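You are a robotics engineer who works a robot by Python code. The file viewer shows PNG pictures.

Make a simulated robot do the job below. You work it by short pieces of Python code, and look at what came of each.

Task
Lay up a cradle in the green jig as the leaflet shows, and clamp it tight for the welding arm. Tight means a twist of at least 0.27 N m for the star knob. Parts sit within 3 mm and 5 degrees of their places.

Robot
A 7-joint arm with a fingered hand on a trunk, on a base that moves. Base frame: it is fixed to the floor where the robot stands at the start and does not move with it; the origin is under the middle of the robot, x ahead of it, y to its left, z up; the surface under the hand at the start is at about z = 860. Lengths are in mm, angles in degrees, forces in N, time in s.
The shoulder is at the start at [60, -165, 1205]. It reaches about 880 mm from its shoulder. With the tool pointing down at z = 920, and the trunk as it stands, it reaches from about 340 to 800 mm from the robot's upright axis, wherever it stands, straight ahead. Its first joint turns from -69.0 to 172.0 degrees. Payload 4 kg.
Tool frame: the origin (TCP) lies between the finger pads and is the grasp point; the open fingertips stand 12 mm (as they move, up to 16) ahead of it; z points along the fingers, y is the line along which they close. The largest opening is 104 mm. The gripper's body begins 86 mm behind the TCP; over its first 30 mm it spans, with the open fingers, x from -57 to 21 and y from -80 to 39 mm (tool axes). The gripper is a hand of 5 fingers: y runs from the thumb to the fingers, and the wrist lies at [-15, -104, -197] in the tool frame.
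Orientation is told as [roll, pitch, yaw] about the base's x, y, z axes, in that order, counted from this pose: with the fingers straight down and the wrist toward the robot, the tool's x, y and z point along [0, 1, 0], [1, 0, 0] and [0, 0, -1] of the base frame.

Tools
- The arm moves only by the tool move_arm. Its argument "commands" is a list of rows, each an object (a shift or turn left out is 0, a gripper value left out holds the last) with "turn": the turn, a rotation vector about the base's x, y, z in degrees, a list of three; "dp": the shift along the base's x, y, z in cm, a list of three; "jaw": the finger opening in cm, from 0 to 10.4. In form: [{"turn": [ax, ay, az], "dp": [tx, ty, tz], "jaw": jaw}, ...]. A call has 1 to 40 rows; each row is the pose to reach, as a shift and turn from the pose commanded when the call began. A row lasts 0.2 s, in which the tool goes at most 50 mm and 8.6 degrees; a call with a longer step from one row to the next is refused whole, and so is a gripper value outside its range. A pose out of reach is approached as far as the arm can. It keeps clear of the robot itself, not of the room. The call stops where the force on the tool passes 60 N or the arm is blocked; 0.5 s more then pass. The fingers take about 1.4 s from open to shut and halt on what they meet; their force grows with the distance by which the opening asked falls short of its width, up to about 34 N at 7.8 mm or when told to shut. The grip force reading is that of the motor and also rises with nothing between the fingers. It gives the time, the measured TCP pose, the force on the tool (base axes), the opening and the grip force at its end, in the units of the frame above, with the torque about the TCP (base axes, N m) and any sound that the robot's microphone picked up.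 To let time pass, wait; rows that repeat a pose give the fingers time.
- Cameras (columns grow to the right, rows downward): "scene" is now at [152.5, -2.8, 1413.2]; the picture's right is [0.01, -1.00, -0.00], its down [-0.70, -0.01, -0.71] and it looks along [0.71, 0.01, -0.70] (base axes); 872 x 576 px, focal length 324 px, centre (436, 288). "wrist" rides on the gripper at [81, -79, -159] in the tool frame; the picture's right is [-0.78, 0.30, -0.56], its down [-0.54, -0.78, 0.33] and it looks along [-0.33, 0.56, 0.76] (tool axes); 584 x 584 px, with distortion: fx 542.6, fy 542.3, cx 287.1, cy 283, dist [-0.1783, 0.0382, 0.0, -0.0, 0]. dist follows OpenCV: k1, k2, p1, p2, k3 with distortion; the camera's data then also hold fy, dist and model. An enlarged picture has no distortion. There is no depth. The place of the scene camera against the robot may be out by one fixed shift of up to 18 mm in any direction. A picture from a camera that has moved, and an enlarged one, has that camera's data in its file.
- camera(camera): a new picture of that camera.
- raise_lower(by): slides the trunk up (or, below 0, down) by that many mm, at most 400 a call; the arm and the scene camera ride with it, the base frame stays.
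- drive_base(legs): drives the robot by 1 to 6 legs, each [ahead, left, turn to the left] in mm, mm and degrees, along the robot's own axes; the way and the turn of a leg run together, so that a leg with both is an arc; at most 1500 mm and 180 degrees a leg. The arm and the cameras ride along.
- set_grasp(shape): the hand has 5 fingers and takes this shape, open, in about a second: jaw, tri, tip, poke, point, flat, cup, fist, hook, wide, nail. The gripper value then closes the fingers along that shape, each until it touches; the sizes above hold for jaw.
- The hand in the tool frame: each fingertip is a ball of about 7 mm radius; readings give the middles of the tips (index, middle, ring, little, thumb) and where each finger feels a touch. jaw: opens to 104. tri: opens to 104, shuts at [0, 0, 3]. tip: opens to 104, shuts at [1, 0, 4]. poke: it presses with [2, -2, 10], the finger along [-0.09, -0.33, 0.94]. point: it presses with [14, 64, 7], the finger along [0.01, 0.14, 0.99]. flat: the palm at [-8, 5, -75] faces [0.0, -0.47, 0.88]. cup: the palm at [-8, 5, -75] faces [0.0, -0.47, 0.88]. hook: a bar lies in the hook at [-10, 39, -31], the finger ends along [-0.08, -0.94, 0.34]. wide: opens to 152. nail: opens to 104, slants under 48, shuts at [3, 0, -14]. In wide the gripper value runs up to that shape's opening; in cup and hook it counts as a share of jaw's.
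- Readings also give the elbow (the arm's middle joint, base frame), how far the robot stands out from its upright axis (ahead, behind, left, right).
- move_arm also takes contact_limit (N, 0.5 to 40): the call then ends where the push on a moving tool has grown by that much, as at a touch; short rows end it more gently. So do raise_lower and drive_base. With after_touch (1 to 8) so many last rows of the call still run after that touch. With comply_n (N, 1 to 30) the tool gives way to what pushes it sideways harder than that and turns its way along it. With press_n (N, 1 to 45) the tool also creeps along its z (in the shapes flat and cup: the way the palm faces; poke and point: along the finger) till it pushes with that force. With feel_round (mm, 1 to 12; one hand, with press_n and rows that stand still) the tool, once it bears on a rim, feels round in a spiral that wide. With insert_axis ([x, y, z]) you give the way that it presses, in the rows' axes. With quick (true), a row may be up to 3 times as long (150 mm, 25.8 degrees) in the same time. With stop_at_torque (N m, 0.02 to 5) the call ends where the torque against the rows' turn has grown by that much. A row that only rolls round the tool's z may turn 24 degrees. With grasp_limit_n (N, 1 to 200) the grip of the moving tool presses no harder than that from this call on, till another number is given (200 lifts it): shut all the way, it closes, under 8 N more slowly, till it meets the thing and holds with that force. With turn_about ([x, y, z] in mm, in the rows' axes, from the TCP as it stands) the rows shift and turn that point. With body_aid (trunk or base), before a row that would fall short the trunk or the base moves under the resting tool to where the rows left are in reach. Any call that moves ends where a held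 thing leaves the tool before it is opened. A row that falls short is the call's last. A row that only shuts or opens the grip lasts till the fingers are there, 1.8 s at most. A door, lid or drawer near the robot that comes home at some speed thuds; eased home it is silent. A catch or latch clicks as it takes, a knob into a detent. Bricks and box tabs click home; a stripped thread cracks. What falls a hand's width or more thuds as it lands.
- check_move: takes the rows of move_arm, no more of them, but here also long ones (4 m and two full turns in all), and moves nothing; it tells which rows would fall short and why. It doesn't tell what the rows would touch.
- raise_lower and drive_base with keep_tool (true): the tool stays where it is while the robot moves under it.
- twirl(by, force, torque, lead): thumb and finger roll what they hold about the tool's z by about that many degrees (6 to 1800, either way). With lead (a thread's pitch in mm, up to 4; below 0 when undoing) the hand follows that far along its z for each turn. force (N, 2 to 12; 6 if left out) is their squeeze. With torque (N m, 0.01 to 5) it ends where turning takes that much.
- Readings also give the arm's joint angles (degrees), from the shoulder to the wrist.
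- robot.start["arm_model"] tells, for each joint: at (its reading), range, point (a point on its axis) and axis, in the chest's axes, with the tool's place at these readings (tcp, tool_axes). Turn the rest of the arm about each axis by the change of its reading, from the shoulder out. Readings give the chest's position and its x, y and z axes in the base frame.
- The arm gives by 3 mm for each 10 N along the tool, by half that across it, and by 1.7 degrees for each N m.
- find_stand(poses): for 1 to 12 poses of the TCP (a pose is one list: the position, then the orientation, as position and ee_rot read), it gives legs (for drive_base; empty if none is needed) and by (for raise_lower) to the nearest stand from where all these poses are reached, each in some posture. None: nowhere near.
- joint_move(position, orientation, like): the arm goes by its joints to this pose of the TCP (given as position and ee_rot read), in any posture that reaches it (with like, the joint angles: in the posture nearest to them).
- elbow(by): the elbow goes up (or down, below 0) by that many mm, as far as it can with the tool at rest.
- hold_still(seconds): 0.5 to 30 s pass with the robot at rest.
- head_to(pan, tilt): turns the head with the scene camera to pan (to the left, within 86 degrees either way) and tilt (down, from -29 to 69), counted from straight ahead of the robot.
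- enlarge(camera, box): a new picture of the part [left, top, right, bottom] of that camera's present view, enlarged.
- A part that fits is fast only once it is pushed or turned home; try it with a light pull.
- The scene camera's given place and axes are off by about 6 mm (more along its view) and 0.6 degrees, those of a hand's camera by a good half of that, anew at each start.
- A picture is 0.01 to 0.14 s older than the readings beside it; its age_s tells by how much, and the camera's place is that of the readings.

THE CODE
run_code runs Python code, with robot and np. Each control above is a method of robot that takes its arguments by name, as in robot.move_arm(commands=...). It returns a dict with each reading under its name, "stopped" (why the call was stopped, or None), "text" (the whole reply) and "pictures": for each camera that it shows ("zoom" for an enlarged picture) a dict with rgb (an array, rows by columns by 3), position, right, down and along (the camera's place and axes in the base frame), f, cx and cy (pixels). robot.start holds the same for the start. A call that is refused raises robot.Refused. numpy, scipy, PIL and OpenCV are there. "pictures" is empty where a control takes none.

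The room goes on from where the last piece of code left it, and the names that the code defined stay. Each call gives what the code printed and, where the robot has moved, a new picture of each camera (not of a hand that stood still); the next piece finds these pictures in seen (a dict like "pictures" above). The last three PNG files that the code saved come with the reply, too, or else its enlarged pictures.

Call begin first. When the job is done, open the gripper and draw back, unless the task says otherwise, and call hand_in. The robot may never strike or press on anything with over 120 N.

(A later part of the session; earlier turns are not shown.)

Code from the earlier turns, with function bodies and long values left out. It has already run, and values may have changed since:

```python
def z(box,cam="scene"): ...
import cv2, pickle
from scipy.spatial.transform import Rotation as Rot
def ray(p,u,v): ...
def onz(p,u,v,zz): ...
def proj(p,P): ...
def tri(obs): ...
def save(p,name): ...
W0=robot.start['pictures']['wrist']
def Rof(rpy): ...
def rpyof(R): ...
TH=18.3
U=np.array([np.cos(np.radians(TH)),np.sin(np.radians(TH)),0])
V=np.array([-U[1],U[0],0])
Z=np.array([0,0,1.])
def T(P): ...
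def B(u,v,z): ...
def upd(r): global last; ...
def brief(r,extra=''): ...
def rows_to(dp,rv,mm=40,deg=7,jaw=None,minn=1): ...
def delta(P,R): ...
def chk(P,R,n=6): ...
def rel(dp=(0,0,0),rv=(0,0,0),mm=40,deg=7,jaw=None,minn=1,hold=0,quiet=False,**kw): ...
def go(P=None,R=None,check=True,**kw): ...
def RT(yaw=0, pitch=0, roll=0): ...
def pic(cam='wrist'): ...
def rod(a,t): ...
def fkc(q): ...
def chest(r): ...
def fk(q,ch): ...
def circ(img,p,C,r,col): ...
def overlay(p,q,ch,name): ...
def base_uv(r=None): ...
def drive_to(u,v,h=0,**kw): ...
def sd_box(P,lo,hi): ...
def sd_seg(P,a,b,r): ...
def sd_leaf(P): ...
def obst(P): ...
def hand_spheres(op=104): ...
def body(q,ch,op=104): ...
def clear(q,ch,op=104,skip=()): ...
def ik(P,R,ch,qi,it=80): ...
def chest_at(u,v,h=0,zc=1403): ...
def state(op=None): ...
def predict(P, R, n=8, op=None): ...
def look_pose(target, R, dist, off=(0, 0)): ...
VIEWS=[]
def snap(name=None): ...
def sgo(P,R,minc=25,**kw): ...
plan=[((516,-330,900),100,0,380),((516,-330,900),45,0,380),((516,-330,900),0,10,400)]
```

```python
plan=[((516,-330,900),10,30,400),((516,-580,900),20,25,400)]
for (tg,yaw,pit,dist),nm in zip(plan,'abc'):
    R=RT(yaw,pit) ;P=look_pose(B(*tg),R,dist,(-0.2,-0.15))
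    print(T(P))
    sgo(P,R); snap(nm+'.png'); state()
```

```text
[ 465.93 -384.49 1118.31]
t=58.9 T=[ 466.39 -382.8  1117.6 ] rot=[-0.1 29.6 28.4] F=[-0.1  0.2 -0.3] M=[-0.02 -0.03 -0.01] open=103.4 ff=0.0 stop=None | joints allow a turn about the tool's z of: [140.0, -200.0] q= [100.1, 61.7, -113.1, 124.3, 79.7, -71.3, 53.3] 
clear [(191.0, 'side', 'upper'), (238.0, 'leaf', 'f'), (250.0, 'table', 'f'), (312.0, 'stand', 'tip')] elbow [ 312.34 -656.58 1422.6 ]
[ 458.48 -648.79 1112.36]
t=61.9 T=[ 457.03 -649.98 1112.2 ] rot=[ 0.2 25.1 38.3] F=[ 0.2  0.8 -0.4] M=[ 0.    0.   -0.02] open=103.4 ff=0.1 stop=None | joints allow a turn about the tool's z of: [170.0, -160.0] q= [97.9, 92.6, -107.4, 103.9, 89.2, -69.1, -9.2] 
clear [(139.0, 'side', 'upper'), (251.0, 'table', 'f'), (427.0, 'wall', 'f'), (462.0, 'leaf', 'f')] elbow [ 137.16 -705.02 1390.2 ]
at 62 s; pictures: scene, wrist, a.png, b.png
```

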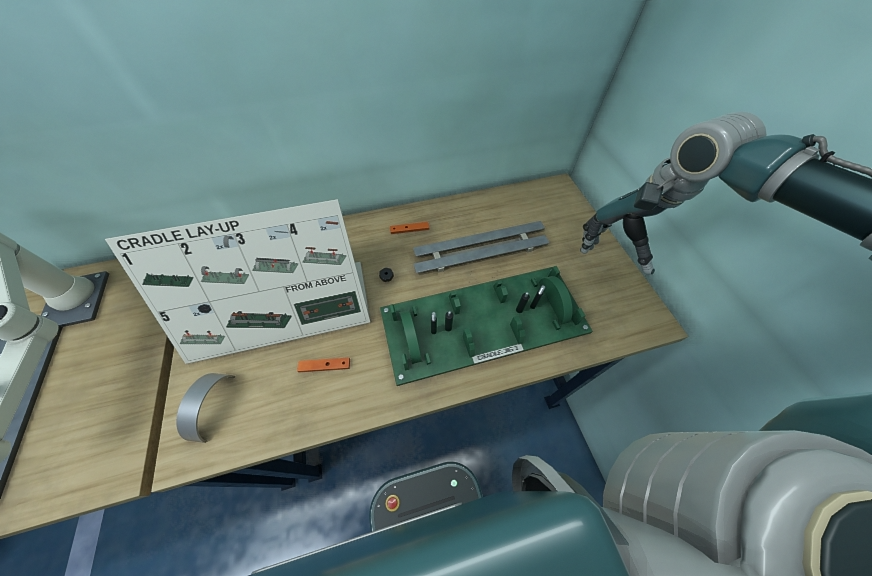

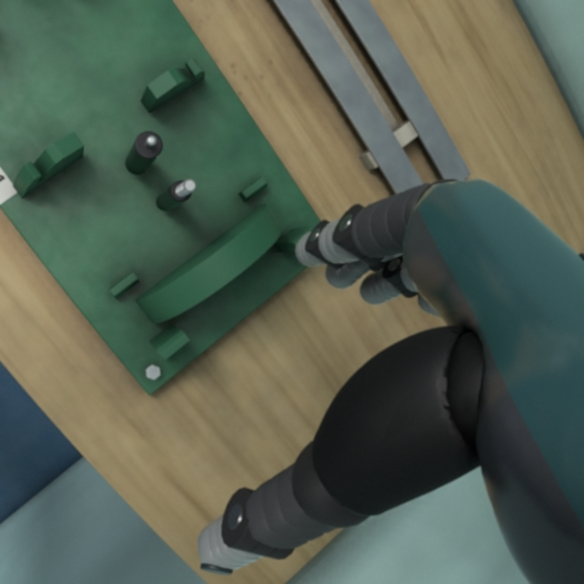

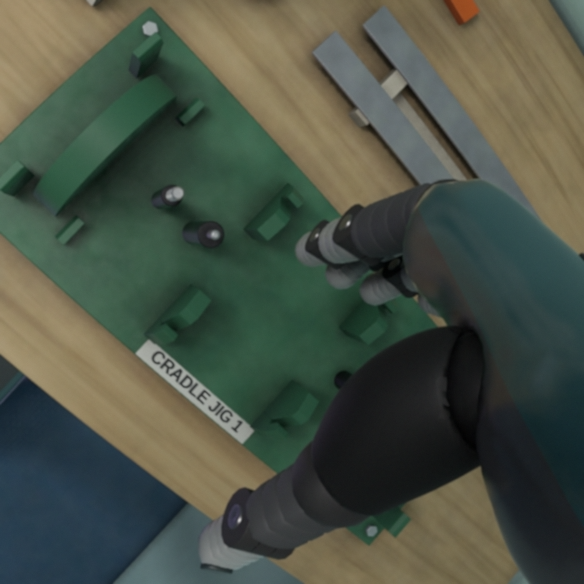

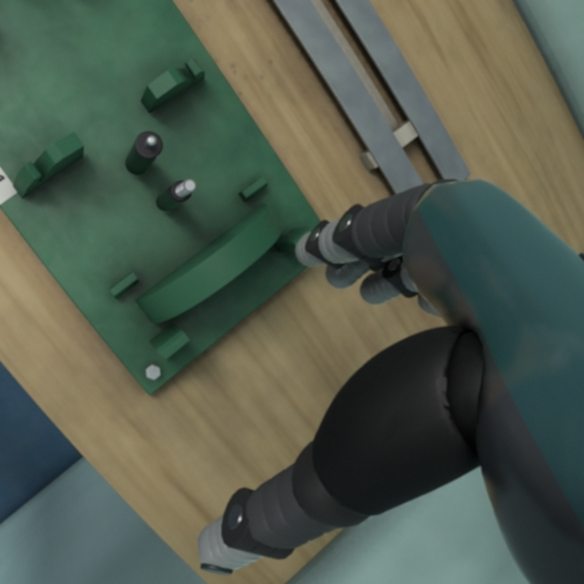

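```python
W0['r']={k:v for k,v in robot.start.items() if k in('position','ee_rot')}
VW=VIEWS[:7]+[W0]
OBS={0:dict(sL=(63,83),pL=(103,119),bFR=(322,408),lBL=(68,248),lFL=(59,263),lBR=(186,320),lFR=(177,335)),
1:dict(sL=(154,21),pL=(163,71),pR=(233,291),sR=(254,335),bFR=(163,477),lFL=(42,164),lBL=(59,161),lBR=(100,295),lFR=(83,300)),
2:dict(bFL=(227,34),bBL=(332,139),bBR=(86,466),sL=(287,75),pL=(262,99),pR=(139,221),sR=(112,246),lFL=(129,91),lBL=(140,103),lFR=(41,158),lBR=(53,171)),
3:dict(bFL=(156,60),bBL=(303,203),sL=(222,131),pL=(180,175)),
4:dict(sL=(210,132),pL=(219,196),sR=(364,565),lFL=(37,319),lBL=(61,315),lBR=(120,507),lFR=(96,516)),
5:dict(bBL=(150,28),sL=(178,193),pL=(215,235),bFR=(372,531),lBL=(149,339),lFL=(136,353),lBR=(255,431),lFR=(243,444)),
6:dict(pR=(152,141),sR=(190,185),bFR=(153,372)),
7:dict(bBL=(23,219),sL=(150,312),pL=(188,328),lBL=(173,451),lFL=(172,470))}
def crop(img,u,v,h=10,s=6,marks=()):
    M=np.array([[s,0,h*s-u*s],[0,s,h*s-v*s]],float)
    c=cv2.warpAffine(img,M,(2*h*s,2*h*s),flags=cv2.INTER_CUBIC)
    for (a,b,col) in marks:
        x=int(round((a-u+h)*s));y=int(round((b-v+h)*s)); cv2.drawMarker(c,(x,y),col,cv2.MARKER_CROSS,9,1)
    return c
def sheet(items,name,ncol=9):
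    while len(items)%ncol: items.append(np.zeros_like(items[0]))
    save(np.vstack([np.hstack(items[i:i+ncol]) for i in range(0,len(items),ncol)]),name)
def obs_sheet():
    it=[]
    for i,o in OBS.items():
        for n,(u,v) in o.items():
            c=crop(VW[i]['rgb'],u,v,marks=[(u,v,(255,0,0))]);cv2.putText(c,f"{i}{n}",(2,12),0,0.45,(255,255,0),1);it.append(c)
    sheet(it,'a.png')
obs_sheet()
```

```text
at 62 s; pictures: a.png
```

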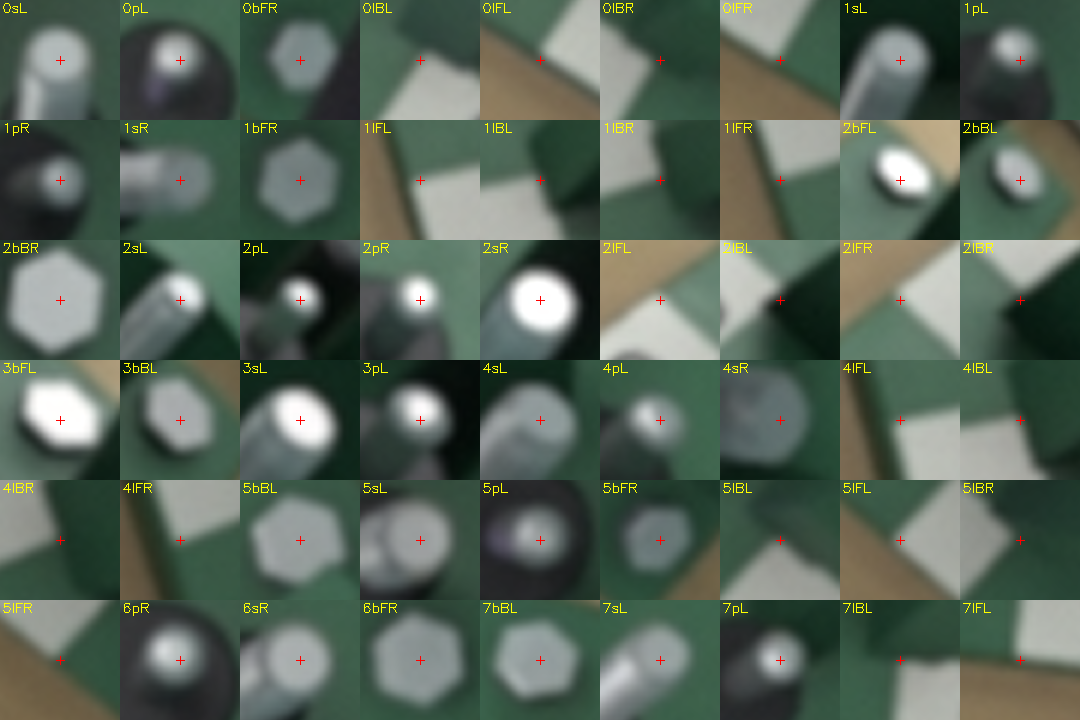

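```python
ADJ={(0,'sL'):(-.3,-1),(0,'pL'):(-.3,-1),(0,'bFR'):(.5,-.5),(0,'lFL'):(0,-1.3),(0,'lFR'):(-.7,-.2),(1,'sL'):(-.2,-.8),(1,'pL'):(-.8,-1.8),(1,'pR'):(.2,.2),(1,'sR'):(1,0),(1,'bFR'):(-.2,0),(1,'lFL'):(-1.2,-.3),(1,'lFR'):(-.5,-.8),
(2,'bFL'):(.5,-1.3),(2,'bBL'):(-.3,-1.2),(2,'bBR'):(-.7,0),(2,'sL'):(.7,-1.3),(2,'pL'):(.3,-.7),(2,'pR'):(0,-.8),(2,'sR'):(.5,.2),(2,'lFL'):(.5,-1.8),(2,'lFR'):(-.3,-.5),
(3,'bFL'):(.3,-1),(3,'bBL'):(-.2,-1.2),(3,'sL'):(.5,-.3),(3,'pL'):(.3,-1.3),(4,'sL'):(.5,-.7),(4,'pL'):(-.5,0),(4,'sR'):(-1.7,-.7),(4,'lFL'):(-1.2,.3),(4,'lFR'):(-.5,0),
(5,'bBL'):(-.3,-.2),(5,'sL'):(-.3,-.3),(5,'pL'):(.3,-.7),(5,'bFR'):(-.2,-.2),(5,'lFL'):(-.7,-.2),(5,'lFR'):(-.7,-.3),(6,'pR'):(-.8,-.7),(6,'sR'):(-.2,0),(6,'bFR'):(-.3,-.2),(7,'bBL'):(-.7,-.2),(7,'sL'):(.2,-1.3),(7,'pL'):(.2,-.7),(7,'lFL'):(-1,-.7)}
OB=[(i,n,OBS[i][n][0]+a,OBS[i][n][1]+b) for (i,n),(a,b) in ADJ.items() if n!='bBR']
from scipy.optimize import least_squares
def camM(p):
    C=np.array([p['right'],p['down'],p['along']]).T; a,_,b=np.linalg.svd(C); return a@b
def corr(p,he,dv=None):
    C=camM(p);o=np.array(p['position'],float)+C@he[3:6];C=C@Rot.from_rotvec(he[:3],degrees=True).as_matrix()
    if dv is not None:
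        D=Rot.from_rotvec(dv[:3],degrees=True).as_matrix();C=D@C;o=o+dv[3:]
    q=dict(p);q.update(position=o,right=C[:,0],down=C[:,1],along=C[:,2]);return q
def BA(VW,OB):
    names=sorted({o[1] for o in OB});X0=[tri([(VW[i],u,v) for i,n,u,v in OB if n==m])[0] for m in names]
    nv=len(VW)
    def f(x):
        he=x[:6];dv=x[6:6+6*nv].reshape(nv,6);X=x[6+6*nv:].reshape(-1,3)
        cams=[corr(VW[i],he,dv[i]) for i in range(nv)]
        res=[(proj(cams[i],X[names.index(n)])[0]-[u,v])/0.4 for i,n,u,v in OB]
        return np.r_[np.ravel(res),he[:3]/0.4,he[3:]/3.5,(dv/np.array([.08,.08,.08,.7,.7,.7])).ravel()]
    s=least_squares(f,np.r_[np.zeros(6+6*nv),np.ravel(X0)])
    cov=np.linalg.inv(s.jac.T@s.jac);sd=np.sqrt(np.diag(cov))
    print('he',s.x[:6],'sd',sd[:6],'rms px',np.sqrt(np.mean(s.fun[:2*len(OB)]**2))*0.4)
    print(s.x[6:6+6*nv].reshape(nv,6))
    X=s.x[6+6*nv:].reshape(-1,3)
    for n,x,e in zip(names,X,sd[6+6*nv:].reshape(-1,3)): print(n,T(x),e)
    return s.x[:6],s.x[6:6+6*nv].reshape(nv,6),dict(zip(names,X))
HE,DV,PTS=BA(VW,OB)
```

```text
he [-0.09 -0.06 -0.43  0.74  0.87 -1.7 ] sd [0.14 0.12 0.14 1.34 0.96 1.49] rms px 0.1723175080378834
[[-0.01  0.06  0.   -0.52 -0.25 -1.01]
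 [-0.01  0.    0.02 -0.17 -0.27  0.01]
 [ 0.   -0.01 -0.04  0.36 -0.1   0.09]
 [ 0.01  0.02  0.01 -0.18  0.07  0.05]
 [-0.01 -0.02 -0.02  0.26 -0.02  0.65]
 [ 0.02 -0.04 -0.01  0.58  0.54  0.02]
 [-0.    0.02  0.02 -0.38  0.13  0.11]
 [ 0.   -0.01  0.03  0.05 -0.09  0.09]]
bBL [ 595.11 -224.34  879.53] [0.79 0.98 2.27]
bFL [ 423.28 -224.29  879.23] [2.3  3.43 3.92]
bFR [ 423.38 -675.35  878.61] [1.21 1.11 2.2 ]
lFL [ 410.61 -389.9   876.46] [0.89 0.68 2.03]
lFR [ 410.8  -509.93  875.21] [0.96 0.7  1.97]
pL [ 509.3  -358.3   956.68] [0.65 0.58 1.88]
pR [ 509.03 -541.94  956.  ] [0.77 0.65 1.92]
sL [ 509.33 -322.41  969.81] [0.67 0.64 1.86]
sR [ 509.2  -577.98  968.72] [0.82 0.69 1.84]
at 62 s; pictures: none, as the robot has not moved
```

```python
def cp(p): return corr(p,HE)
CV=[corr(VW[i],HE,DV[i]) for i in range(len(VW))]
def rect(p,O,ax,ay,xr,yr,s=3,grid=10,gain=1.0,lab=True):
    # picture of the plane O+x*ax+y*ay; x to the right from xr[0] to xr[1], y downward from yr[0] to yr[1]
    nx=int(abs(xr[1]-xr[0])*s);ny=int(abs(yr[1]-yr[0])*s)
    xs=xr[0]+np.sign(xr[1]-xr[0])*np.arange(nx)/s;ys=yr[0]+np.sign(yr[1]-yr[0])*np.arange(ny)/s
    X,Y=np.meshgrid(xs,ys);P=np.array(O)+X.reshape(-1,1)*ax+Y.reshape(-1,1)*ay
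    uv=proj(p,P).astype(np.float32)
    im=cv2.remap(p['rgb'],uv[:,0].reshape(ny,nx),uv[:,1].reshape(ny,nx),cv2.INTER_CUBIC)
    if gain!=1: im=(255*(im/255.)**(1/gain)).astype(np.uint8)
    if grid:
        for x in np.arange(np.ceil(min(xr)/grid)*grid,max(xr),grid):
            i=int(round(abs(x-xr[0])*s))
            for y in np.arange(np.ceil(min(yr)/grid)*grid,max(yr),grid):
                j=int(round(abs(y-yr[0])*s)); cv2.circle(im,(i,j),1,(255,255,0) if (x%(5*grid)==0 or y%(5*grid)==0) else (255,90,90),-1)
            if lab and x%(2*grid if s*grid<45 else grid)==0: cv2.putText(im,str(int(x)),(i-14,10),0,0.35,(255,255,255),1)
        for y in np.arange(np.ceil(min(yr)/grid)*grid,max(yr),grid):
            j=int(round(abs(y-yr[0])*s))
            if lab and y%(2*grid if s*grid<45 else grid)==0: cv2.putText(im,str(int(y)),(0,j+4),0,0.35,(255,255,255),1)
    return im
def top(p,zz,ur,vr,s=3,**kw): return rect(p,Z*zz,V,U,(max(vr),min(vr)),(max(ur),min(ur)),s,**kw)
def side(p,v,ur,zr,s=3,**kw): return rect(p,V*v,U,Z,ur,(max(zr),min(zr)),s,**kw)
def front(p,u,vr,zr,s=3,**kw): return rect(p,U*u,V,Z,(max(vr),min(vr)),(max(zr),min(zr)),s,**kw)
save(top(CV[5],875.5,(400,620),(-460,-200),4,gain=1.5),'a.png')
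save(top(CV[6],875.5,(400,620),(-700,-440),4,gain=1.5),'b.png')
p=CV[5];Rr=Rof(p['r']['ee_rot']);tp=np.array(p['r']['position'])
img=p['rgb'].copy()
for t in p['r']['fingertips']: circ(img,cp(VW[5]),tp+Rr@np.array(t),7,(255,0,0))
save(np.hstack([crop(img,330,255,60,4),crop(img,225,535,60,4)]),'c.png')
```

```text
at 62 s; pictures: a.png, b.png, c.png
```

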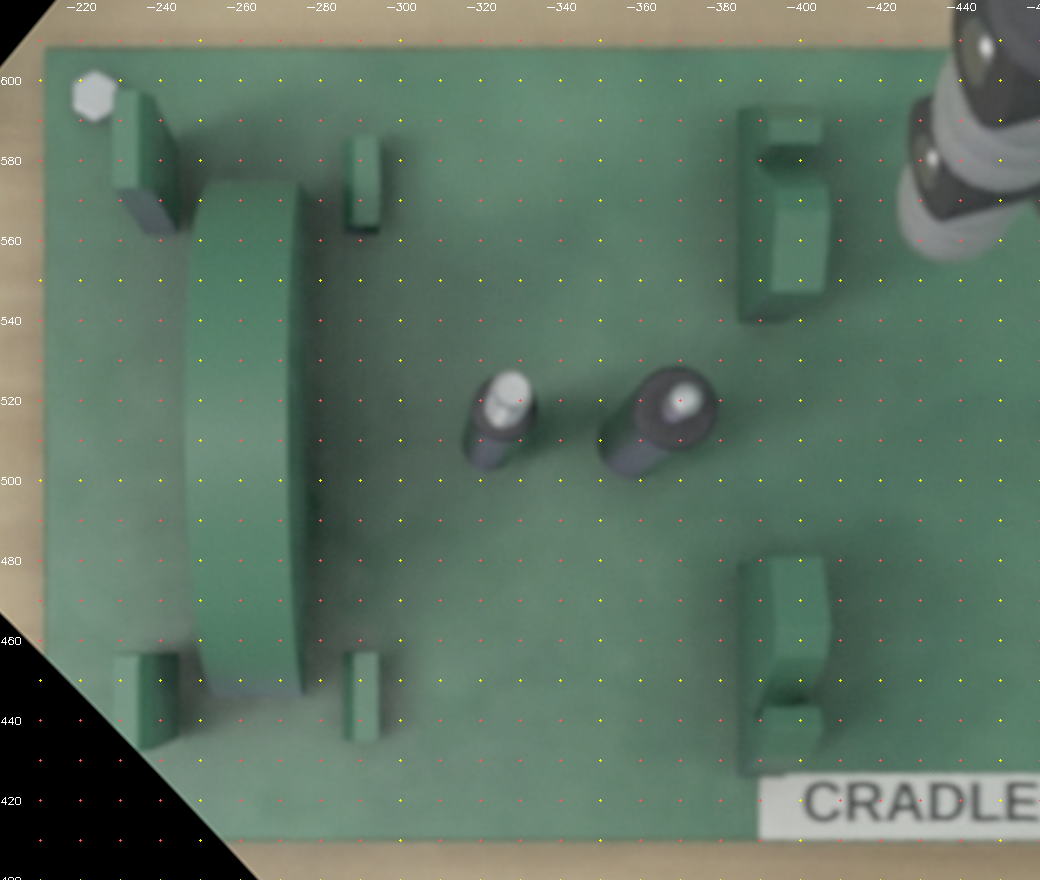

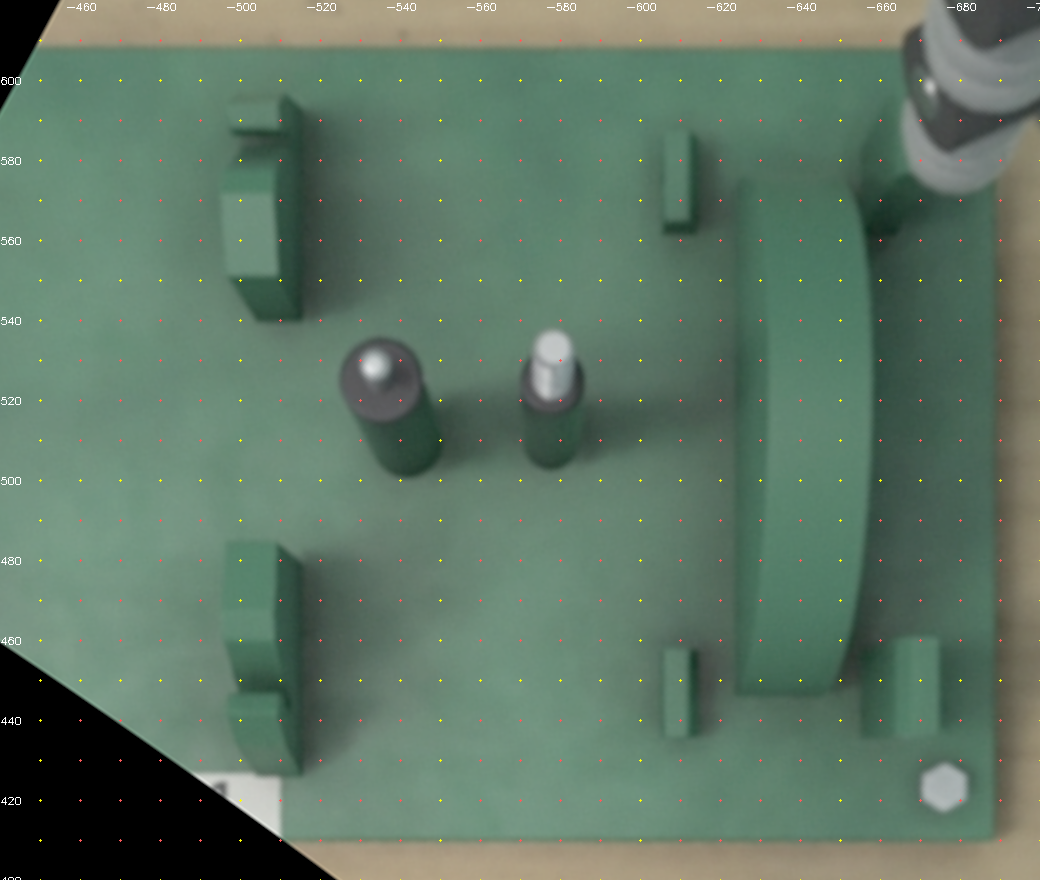

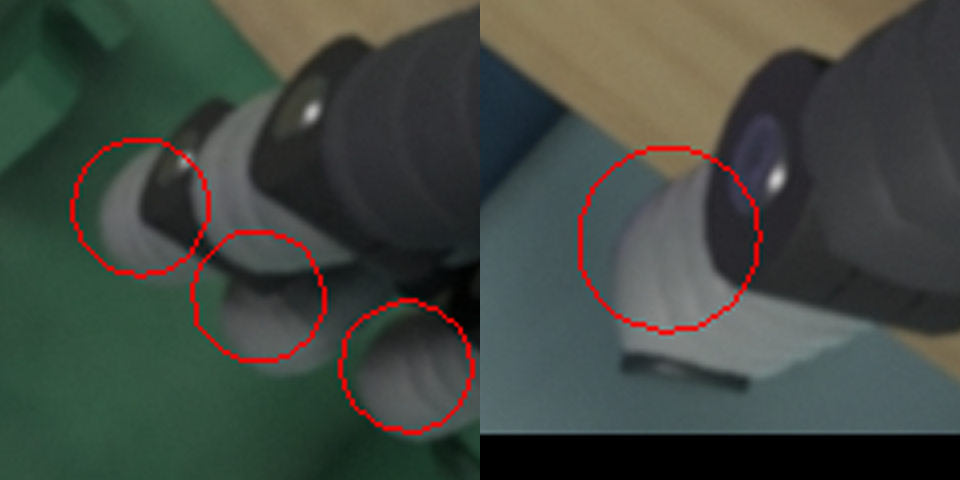

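```python
save(np.vstack([side(CV[3],-396,(415,605),(870,935),5.5,grid=5,gain=1.8,lab=False),side(CV[2],-516,(415,605),(870,935),5.5,grid=5,gain=1.8,lab=False),side(CV[2],-396,(415,605),(870,935),5.5,grid=5,gain=1.8,lab=False)]),'a.png')
save(np.vstack([side(CV[3],-276.5,(415,605),(870,950),5.5,gain=1.8),side(CV[4],-276.5,(415,605),(870,950),5.5,gain=1.8)]),'b.png')
save(np.vstack([front(CV[4],509.2,(-400,-230),(870,980),4.5,gain=1.8),front(CV[7],509.2,(-400,-230),(870,980),4.5,gain=1.8)]),'c.png')
```

```text
at 62 s; pictures: a.png, b.png, c.png
```

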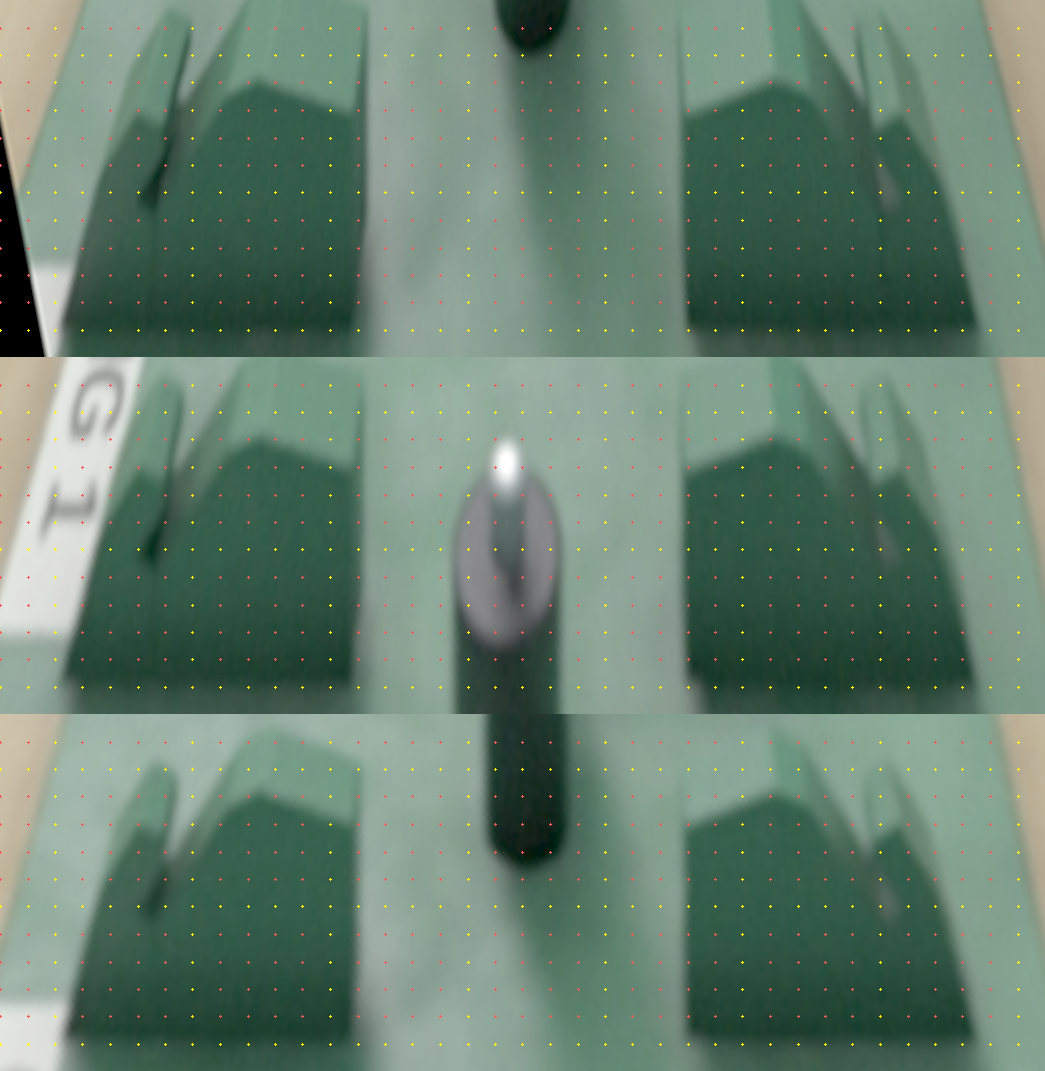

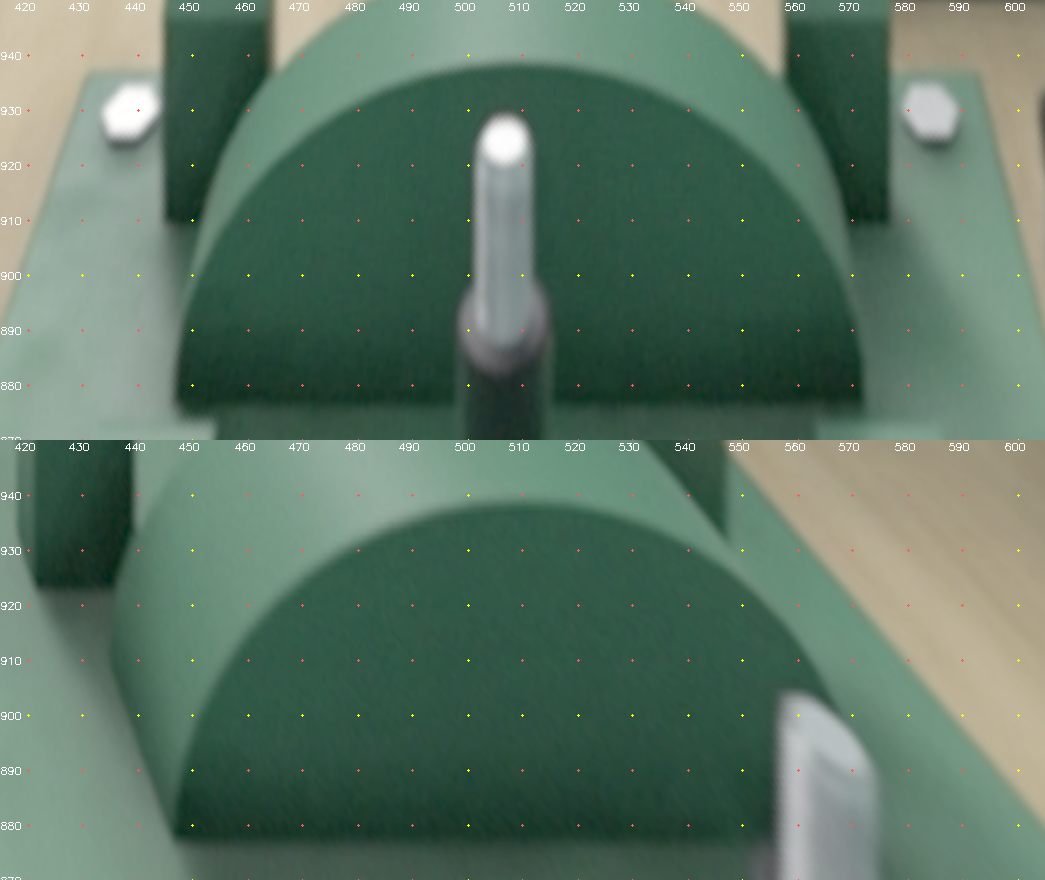

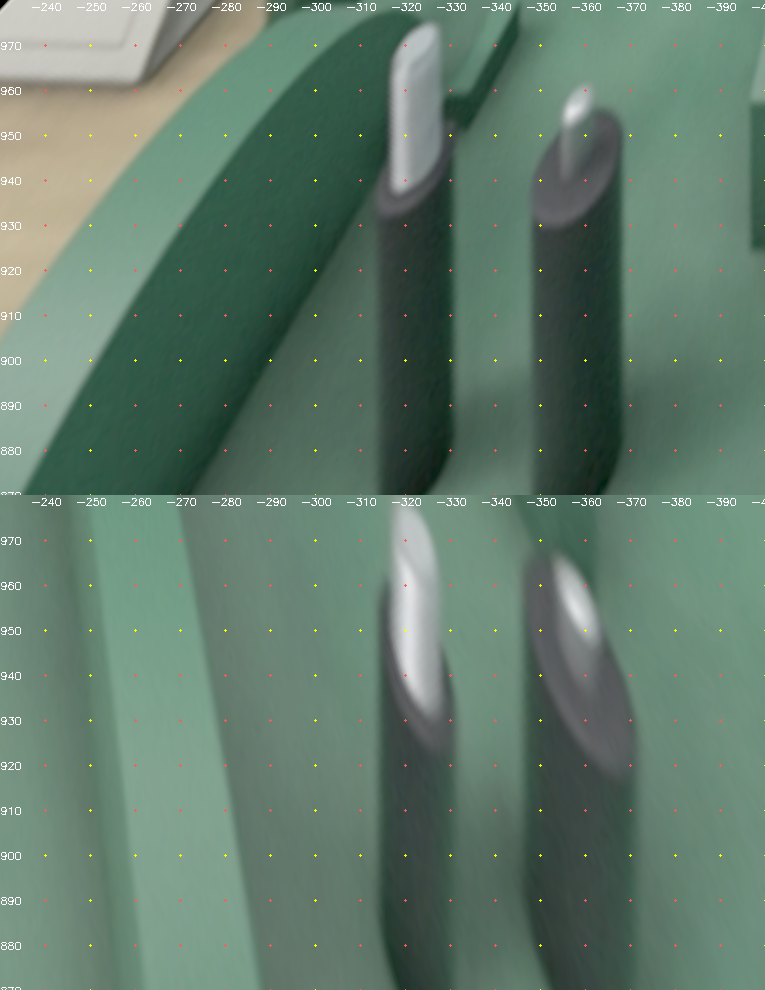

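```python
sgo(B(450,-480,1200),RT(50,15))
drive_to(20,200)
robot.head_to(pan=-10,tilt=58)
R=RT(63,15);P=look_pose(B(476,180,890),R,380,(-0.15,-0.1));print(T(P))
sgo(P,R);A1=snap('a.png');state()
```

```text
t=63.9 T=[ 452.49 -480.58 1201.2 ] rot=[-0.1 15.4 68.4] F=[1.2 0.  0.2] M=[-0.03  0.02  0.02] open=103.4 ff=0.1 stop=None | joints allow a turn about the tool's z of: [160.0, -180.0] q= [100.8, 87.8, -96.0, 126.2, 97.5, -72.5, -12.7] 
t=66.8 T=[ 396.46  -80.56 1200.5 ] rot=[ 0.1 15.3 68.3] F=[-0.4  0.5 -0.9] M=[-0.01  0.02  0.  ] open=103.4 ff=0.1 stop=None q= [100.7, 87.7, -96.0, 126.2, 97.5, -72.4, -12.4] 
base [ 21.98 200.86  -0.5 ] [458.0, 240.0, 240.0, 576.0]
[ 449.66   80.72 1065.96]
t=70.3 T=[ 450.09   79.07 1066.6 ] rot=[ 0.  15.1 81.2] F=[-0.2 -0.2  0.1] M=[ 0.04  0.03 -0.02] open=103.5 ff=0.1 stop=None | joints allow a turn about the tool's z of: [150.0, -180.0] q= [84.0, 55.4, -104.3, 117.8, 76.9, -52.8, 1.4] 
clear [(151.0, 'leaf', 'tip'), (215.0, 'table', 'f'), (237.0, 'stand', 'tip'), (279.0, 'scara', 'tip')] elbow [ 285.22 -235.05 1373.5 ]
at 71 s; pictures: scene, wrist, a.png
```

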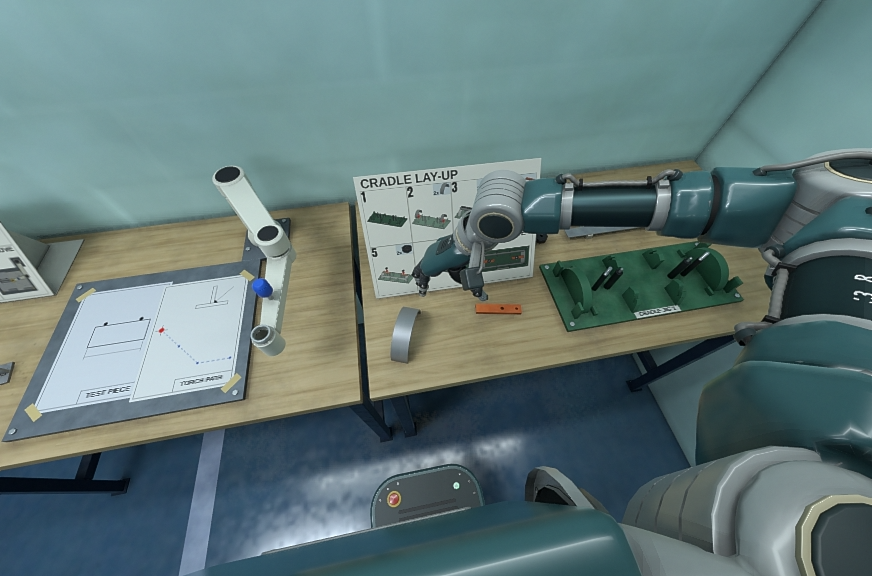

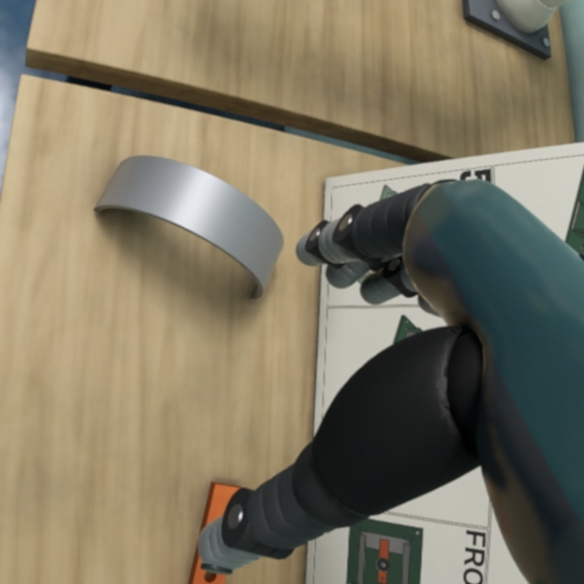

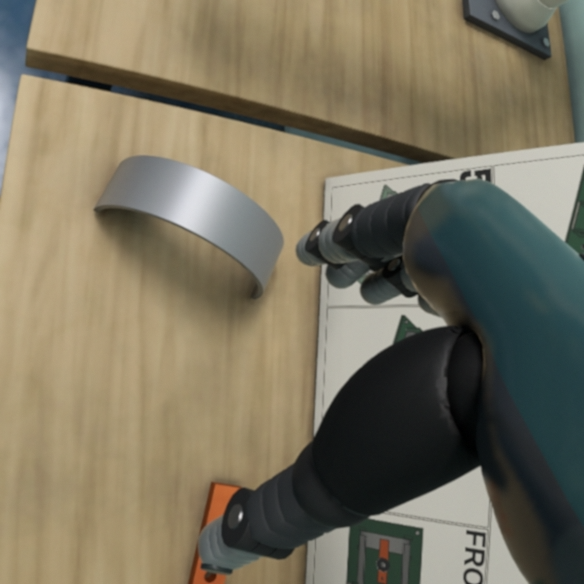

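```python
r=upd(robot.set_grasp(shape='tri'));print(r['fingertips'],r['opening'])
r=rel(jaw=40,hold=1);print(r['fingertips'])
R=RT(63,0);sgo(B(440,90,960),R);A2=snap('a.png')
sgo(B(420,70,890),R,minc=10)
r=rel((0,0,-30),mm=2,contact_limit=2.5);print(r['fingertips'],r['text'])
rel((0,0,60))
```

```text
[[9.0, 57.4, 3.3], [-9.3, 58.8, 3.8], [-24.8, -7.3, -50.9], [-37.3, -9.3, -56.3], [0.5, -60.0, 1.8]] 101.8
t=73.5 T=[ 450.     79.42 1066.7 ] rot=[ 0.  15.1 81.2] F=[-0.2 -0.1 -0.1] M=[ 0.01 -0.01  0.  ] open=40.0 ff=0.1 stop=None | mean force: [0.06, 0.08, 0.24] | joints allow a turn about the tool's z of: [150.0, -180.0] q= [84.0, 55.4, -104.3, 117.8, 76.9, -52.8, 1.4] 
[[9.0, 26.9, 4.2], [-7.3, 26.6, 3.8], [-24.7, -7.2, -55.5], [-36.5, -7.5, -61.8], [-0.2, -27.7, 3.3]]
t=74.6 T=[439.22  89.2  959.1 ] rot=[-0.3 -0.1 81.3] F=[ 0.3 -0.4  0.1] M=[ 0.01  0.03 -0.02] open=40.5 ff=0.0 stop=None | joints allow a turn about the tool's z of: [120.0, 0.0] q= [65.6, 58.0, -105.6, 111.5, 62.6, -25.7, -1.7] 
t=75.9 T=[420.67  70.37 890.  ] rot=[ 0.2 -0.1 81.3] F=[ 0.6 -0.2  0.2] M=[0.02 0.06 0.02] open=40.5 ff=0.1 stop=None | joints allow a turn about the tool's z of: [170.0, 0.0] q= [59.4, 56.0, -109.5, 103.7, 59.3, -16.3, -3.4] 
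t=78.6 T=[421.15  70.53 871.4 ] rot=[ 0.2 -0.1 81.2] F=[ 0.2 -0.3  1.7] M=[ 0.02  0.02 -0.01] open=41.6 ff=0.0 stop=stopped in row 11: the force on the tool changed by as much as was asked; the commanded pose now lies on the row's line, as far along as the tool got | touch: [[13.7, 28.7, 12.1], [-12.8, 25.1, 12.1], None, None, [3.8, -31.4, 12.7]] | joints allow a turn about the tool's z of: [180.0, 0.0] | stopped in row 11: the force on the tool changed by as much as was asked; the commanded pose now lies on the row's line, as far along as the tool got q= [57.7, 54.2, -109.9, 100.5, 59.5, -14.3, -4.3] 
[[9.0, 26.9, 4.2], [-7.3, 26.6, 3.8], [-24.7, -7.2, -55.5], [-36.5, -7.5, -61.8], [-0.2, -27.7, 3.3]] time_s: 78.6
position: [377.7, 199.2, 871.4]
ee_rot: [0.2, -0.1, 81.2]
ft_force: [0.2, -0.3, 1.7]
ft_torque: [0.02, 0.02, -0.01]
opening: 41.6
finger_force: 0.0
shape: tri
fingertips: [[9.0, 26.9, 4.2], [-7.3, 26.6, 3.8], [-24.7, -7.2, -55.5], [-36.5, -7.5, -61.8], [-0.2, -27.7, 3.3]]
touch: [[13.7, 28.7, 12.1], [-12.8, 25.1, 12.1], -, -, [3.8, -31.4, 12.7]]
joint angles: [57.7, 54.2, -109.9, 100.5, 59.5, -14.3, -4.3]
elbow: [316.0, -140.3, 1278.9]
joints allow a turn about the tool's z of: [180.0, 0.0]
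trunk travel left (down, up): [-895.0, 15.0]
robot x, y, heading: [-42.3, 197.9, 17.8]
stands out: [467.0, 240.0, 240.0, 509.0]
chest position: [-38.8, 192.4, 1399.2]
chest axes: [[0.9516, 0.3073, -0.0018], [-0.3073, 0.9516, 0.0029], [0.0026, -0.0022, 1.0]]
head pan, tilt: [-10.1, 58.0]
stopped in row 11: the force on the tool changed by as much as was asked; the commanded pose now lies on the row's line, as far along as the tool got
t=80.1 T=[421.3   71.64 932.  ] rot=[ 0.2  0.  81.3] F=[-0.2 -0.5  0. ] M=[ 0.    0.   -0.01] open=40.9 ff=0.1 stop=None | joints allow a turn about the tool's z of: [160.0, 0.0] q= [63.4, 59.7, -108.5, 110.2, 61.3, -21.0, -3.3]
at 80 s; pictures: scene, wrist, a.png
```

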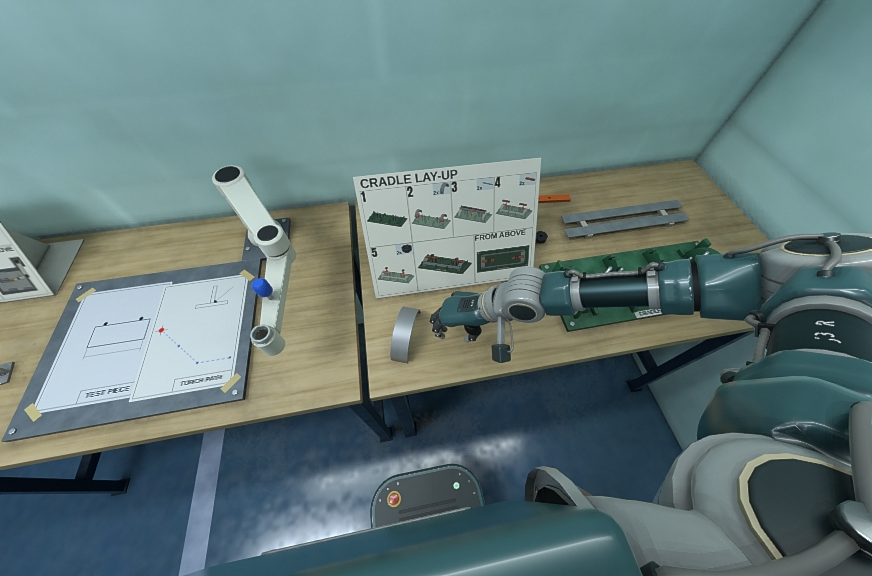

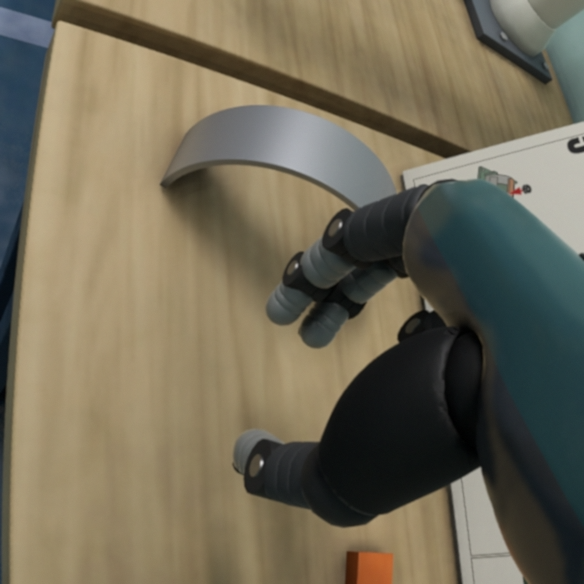

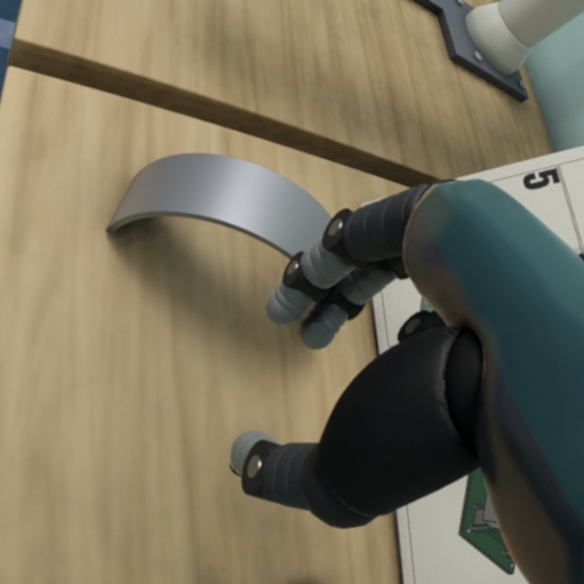

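```python
A3=seen['wrist']
def arch_pts(C,Rm,Ro=66,w=40,th=3,n=60,a0=0):
    t=np.radians(np.linspace(a0,180-a0,n));out={}
    for nm,r,y in (('o-',Ro,-w/2),('i-',Ro-th,-w/2),('o+',Ro,w/2),('i+',Ro-th,w/2)):
        out[nm]=np.array(C)+np.c_[r*np.cos(t),np.full(n,y),r*np.sin(t)]@Rm.T
    return out
def Rz(a): return Rot.from_euler('z',a,degrees=True).as_matrix()
def draw(p,curves,box=None,s=3,col=(255,0,0),gain=1):
    h,w=p['rgb'].shape[:2]
    if box is None:
        uv=np.vstack([proj(p,c) for c in curves]);box=[max(0,uv[:,0].min()-15),max(0,uv[:,1].min()-15),min(w,uv[:,0].max()+15),min(h,uv[:,1].max()+15)]
    M=np.array([[s,0,-box[0]*s],[0,s,-box[1]*s]],float)
    im=cv2.warpAffine(p['rgb'],M,(int((box[2]-box[0])*s),int((box[3]-box[1])*s)),flags=cv2.INTER_CUBIC)
    if gain!=1: im=(255*(im/255.)**(1/gain)).astype(np.uint8)
    for c in curves:
        for q in (proj(p,c)-box[:2])*s: cv2.circle(im,(int(round(q[0])),int(round(q[1]))),1,col,-1)
    return im
def fit_curves(model,x0,obs,prior=None):
    # obs: (picture, curve name, u, v); distance of the pixel to the projected curve
    def f(x):
        cv=model(x);res=[]
        for p,n,u,v in obs:
            q=proj(p,cv[n])
            if len(q)==1: res+=list(q[0]-[u,v]);continue
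            a=q[:-1];d=q[1:]-a;t=np.clip(((np.array([u,v])-a)*d).sum(1)/(d*d).sum(1),0,1)
            e=np.array([u,v])-a-t[:,None]*d;i=np.argmin((e*e).sum(1));res.append(np.sign(d[i,0]*e[i,1]-d[i,1]*e[i,0])*np.linalg.norm(e[i]))
        if prior is not None: res+=list((x-x0)/prior)
        return np.array(res)
    s=least_squares(f,np.array(x0,float));print('fit',s.x,'rms',np.sqrt(np.mean(s.fun**2)).round(2));return s.x
def edge_obs(p,cv,names,reach=3,minstep=12,every=3,mask=None):
    g=cv2.GaussianBlur(p['rgb'].astype(np.float32),(0,0),0.7);out=[]
    for n in names:
        q=proj(p,cv[n])
        for i in range(1,len(q)-1,every):
            d=q[i+1]-q[i-1];nn=np.array([-d[1],d[0]])/np.linalg.norm(d);ts=np.arange(-reach-1,reach+1.01,0.25)
            xy=(q[i]+ts[:,None]*nn).astype(np.float32)
            if xy.min()<1 or xy[:,0].max()>g.shape[1]-2 or xy[:,1].max()>g.shape[0]-2: continue
            if mask is not None and not mask(*q[i]): continue
            val=cv2.remap(g,xy[None,:,0],xy[None,:,1],cv2.INTER_LINEAR)[0]
            gr=np.linalg.norm(val[8:]-val[:-8],axis=1);k=np.argmax(gr)
            if gr[k]>minstep and 0<k<len(gr)-1: out.append((p,n,*xy[k+4]))
    return out
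a1,a2,a3=cp(A1),cp(A2),cp(A3)
def archm(x):
    c=arch_pts(B(x[0],x[1],x[2]),Rz(TH+x[3]),x[4],x[5]);c['f1']=c['o-'][-1:];c['f0']=c['o-'][:1];return c
obs=[(a1,'f1',94,208),(a2,'f1',107,231),(a3,'f1',160,183),(a1,'o+',150,156),(a1,'o+',200,169),(a1,'o+',250,198),(a1,'o+',280,232),(a1,'o-',262,287),(a1,'i-',150,215),(a1,'i-',200,236),(a1,'i-',240,262),
(a2,'o+',200,153),(a2,'o+',160,161),(a2,'o+',260,164),(a2,'o+',310,196),(a2,'i-',170,216),(a2,'i-',250,235),(a3,'o+',255,105),(a3,'o+',210,116),(a3,'o+',330,123),(a3,'o+',380,163),(a3,'i-',240,165),(a3,'i-',320,185)]
x=fit_curves(archm,[476,180,860,-27,66,40],obs)
cv=archm(x)
ims=[draw(p,[cv[k] for k in('o-','i-','o+')],box=[80,90,400,310],s=3) for p in (a1,a2,a3)]
for im,n in zip(ims,'abc'): save(im,n+'.png')
```

```text
fit [473.86 177.89 861.18 -22.12  67.2   39.54] rms 0.87
at 80 s; pictures: a.png, b.png, c.png
```

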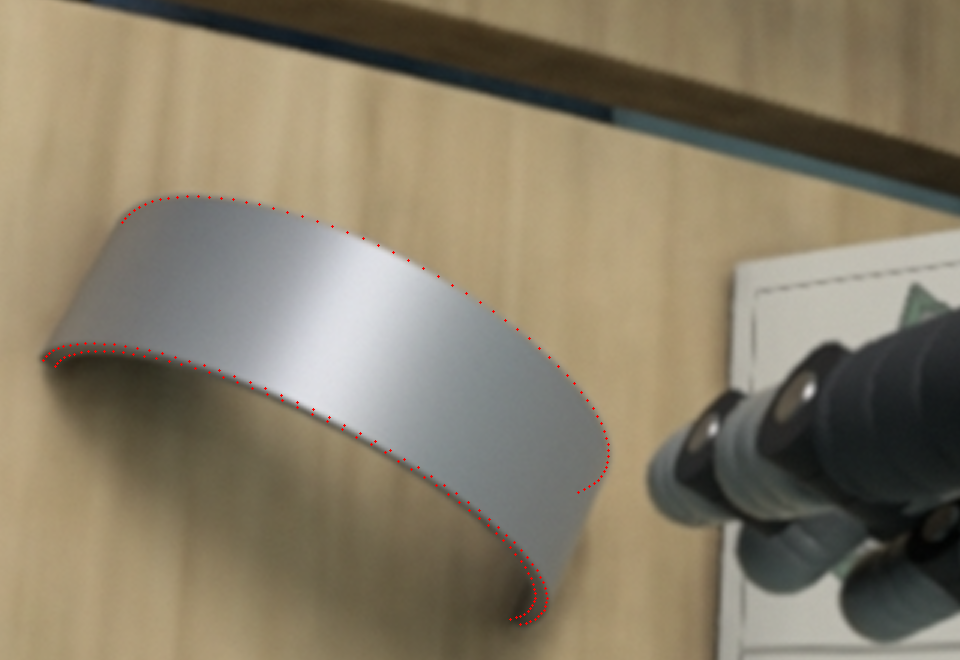

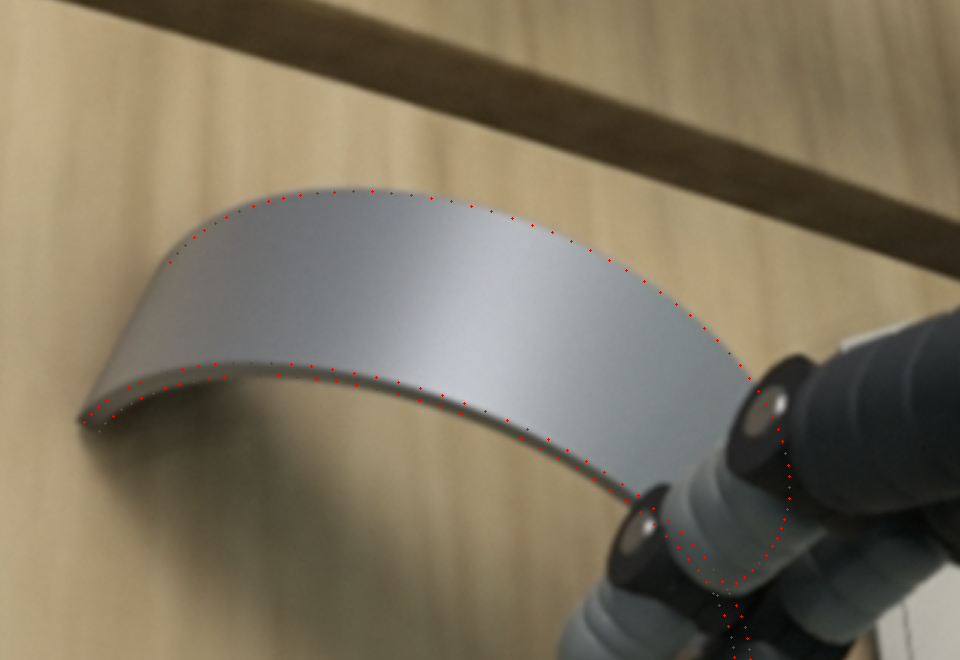

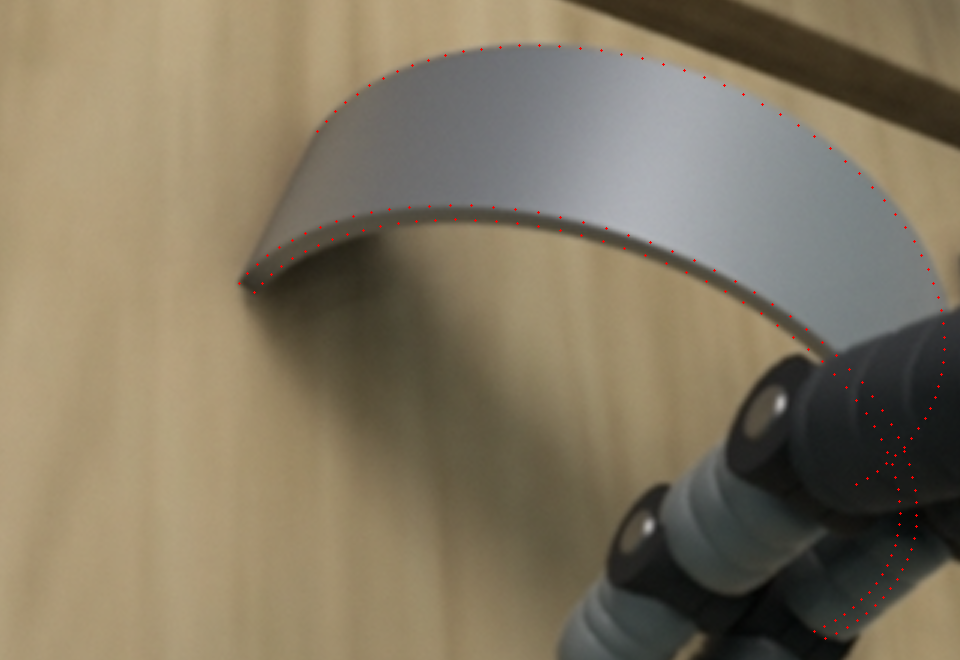

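```python
R=RT(67.9,0)
go(B(440,100,975),R,jaw=64,check=False)
sgo(B(474,178,965),R)
r=go(B(474,178,926),R,mm=6,contact_limit=3)
state()
A4=snap('a.png')
```

```text
t=80.9 T=[438.91 100.68 974.  ] rot=[ 0.1 -0.1 86.6] F=[ 0.4  0.6 -0.1] M=[-0.02  0.   -0.02] open=61.2 ff=0.0 stop=None | joints allow a turn about the tool's z of: [0.0, 0.0] q= [71.0, 56.6, -109.1, 111.8, 72.2, -26.1, -11.1] 
t=82.0 T=[474.88 176.31 965.8 ] rot=[-0.1  0.2 85.8] F=[-0.8 -0.8 -0.2] M=[0.02 0.   0.02] open=61.7 ff=0.0 stop=None | joints allow a turn about the tool's z of: [120.0, 0.0] q= [69.1, 43.0, -105.3, 104.6, 64.3, -29.7, 2.0] 
t=84.2 T=[473.7  177.86 925.9 ] rot=[ 0.   0.2 86.3] F=[0.1 0.3 0.2] M=[0.01 0.02 0.01] open=61.7 ff=0.0 stop=None | joints allow a turn about the tool's z of: [130.0, 0.0] q= [65.0, 40.4, -106.2, 98.9, 63.7, -25.9, -0.8] 
clear [(81.0, 'leaf', 'tip'), (88.0, 'table', 'f'), (146.0, 'stand', 'tip'), (190.0, 'scara', 'f')] elbow [ 322.93 -172.31 1281.5 ]
at 85 s; pictures: scene, wrist, a.png
```

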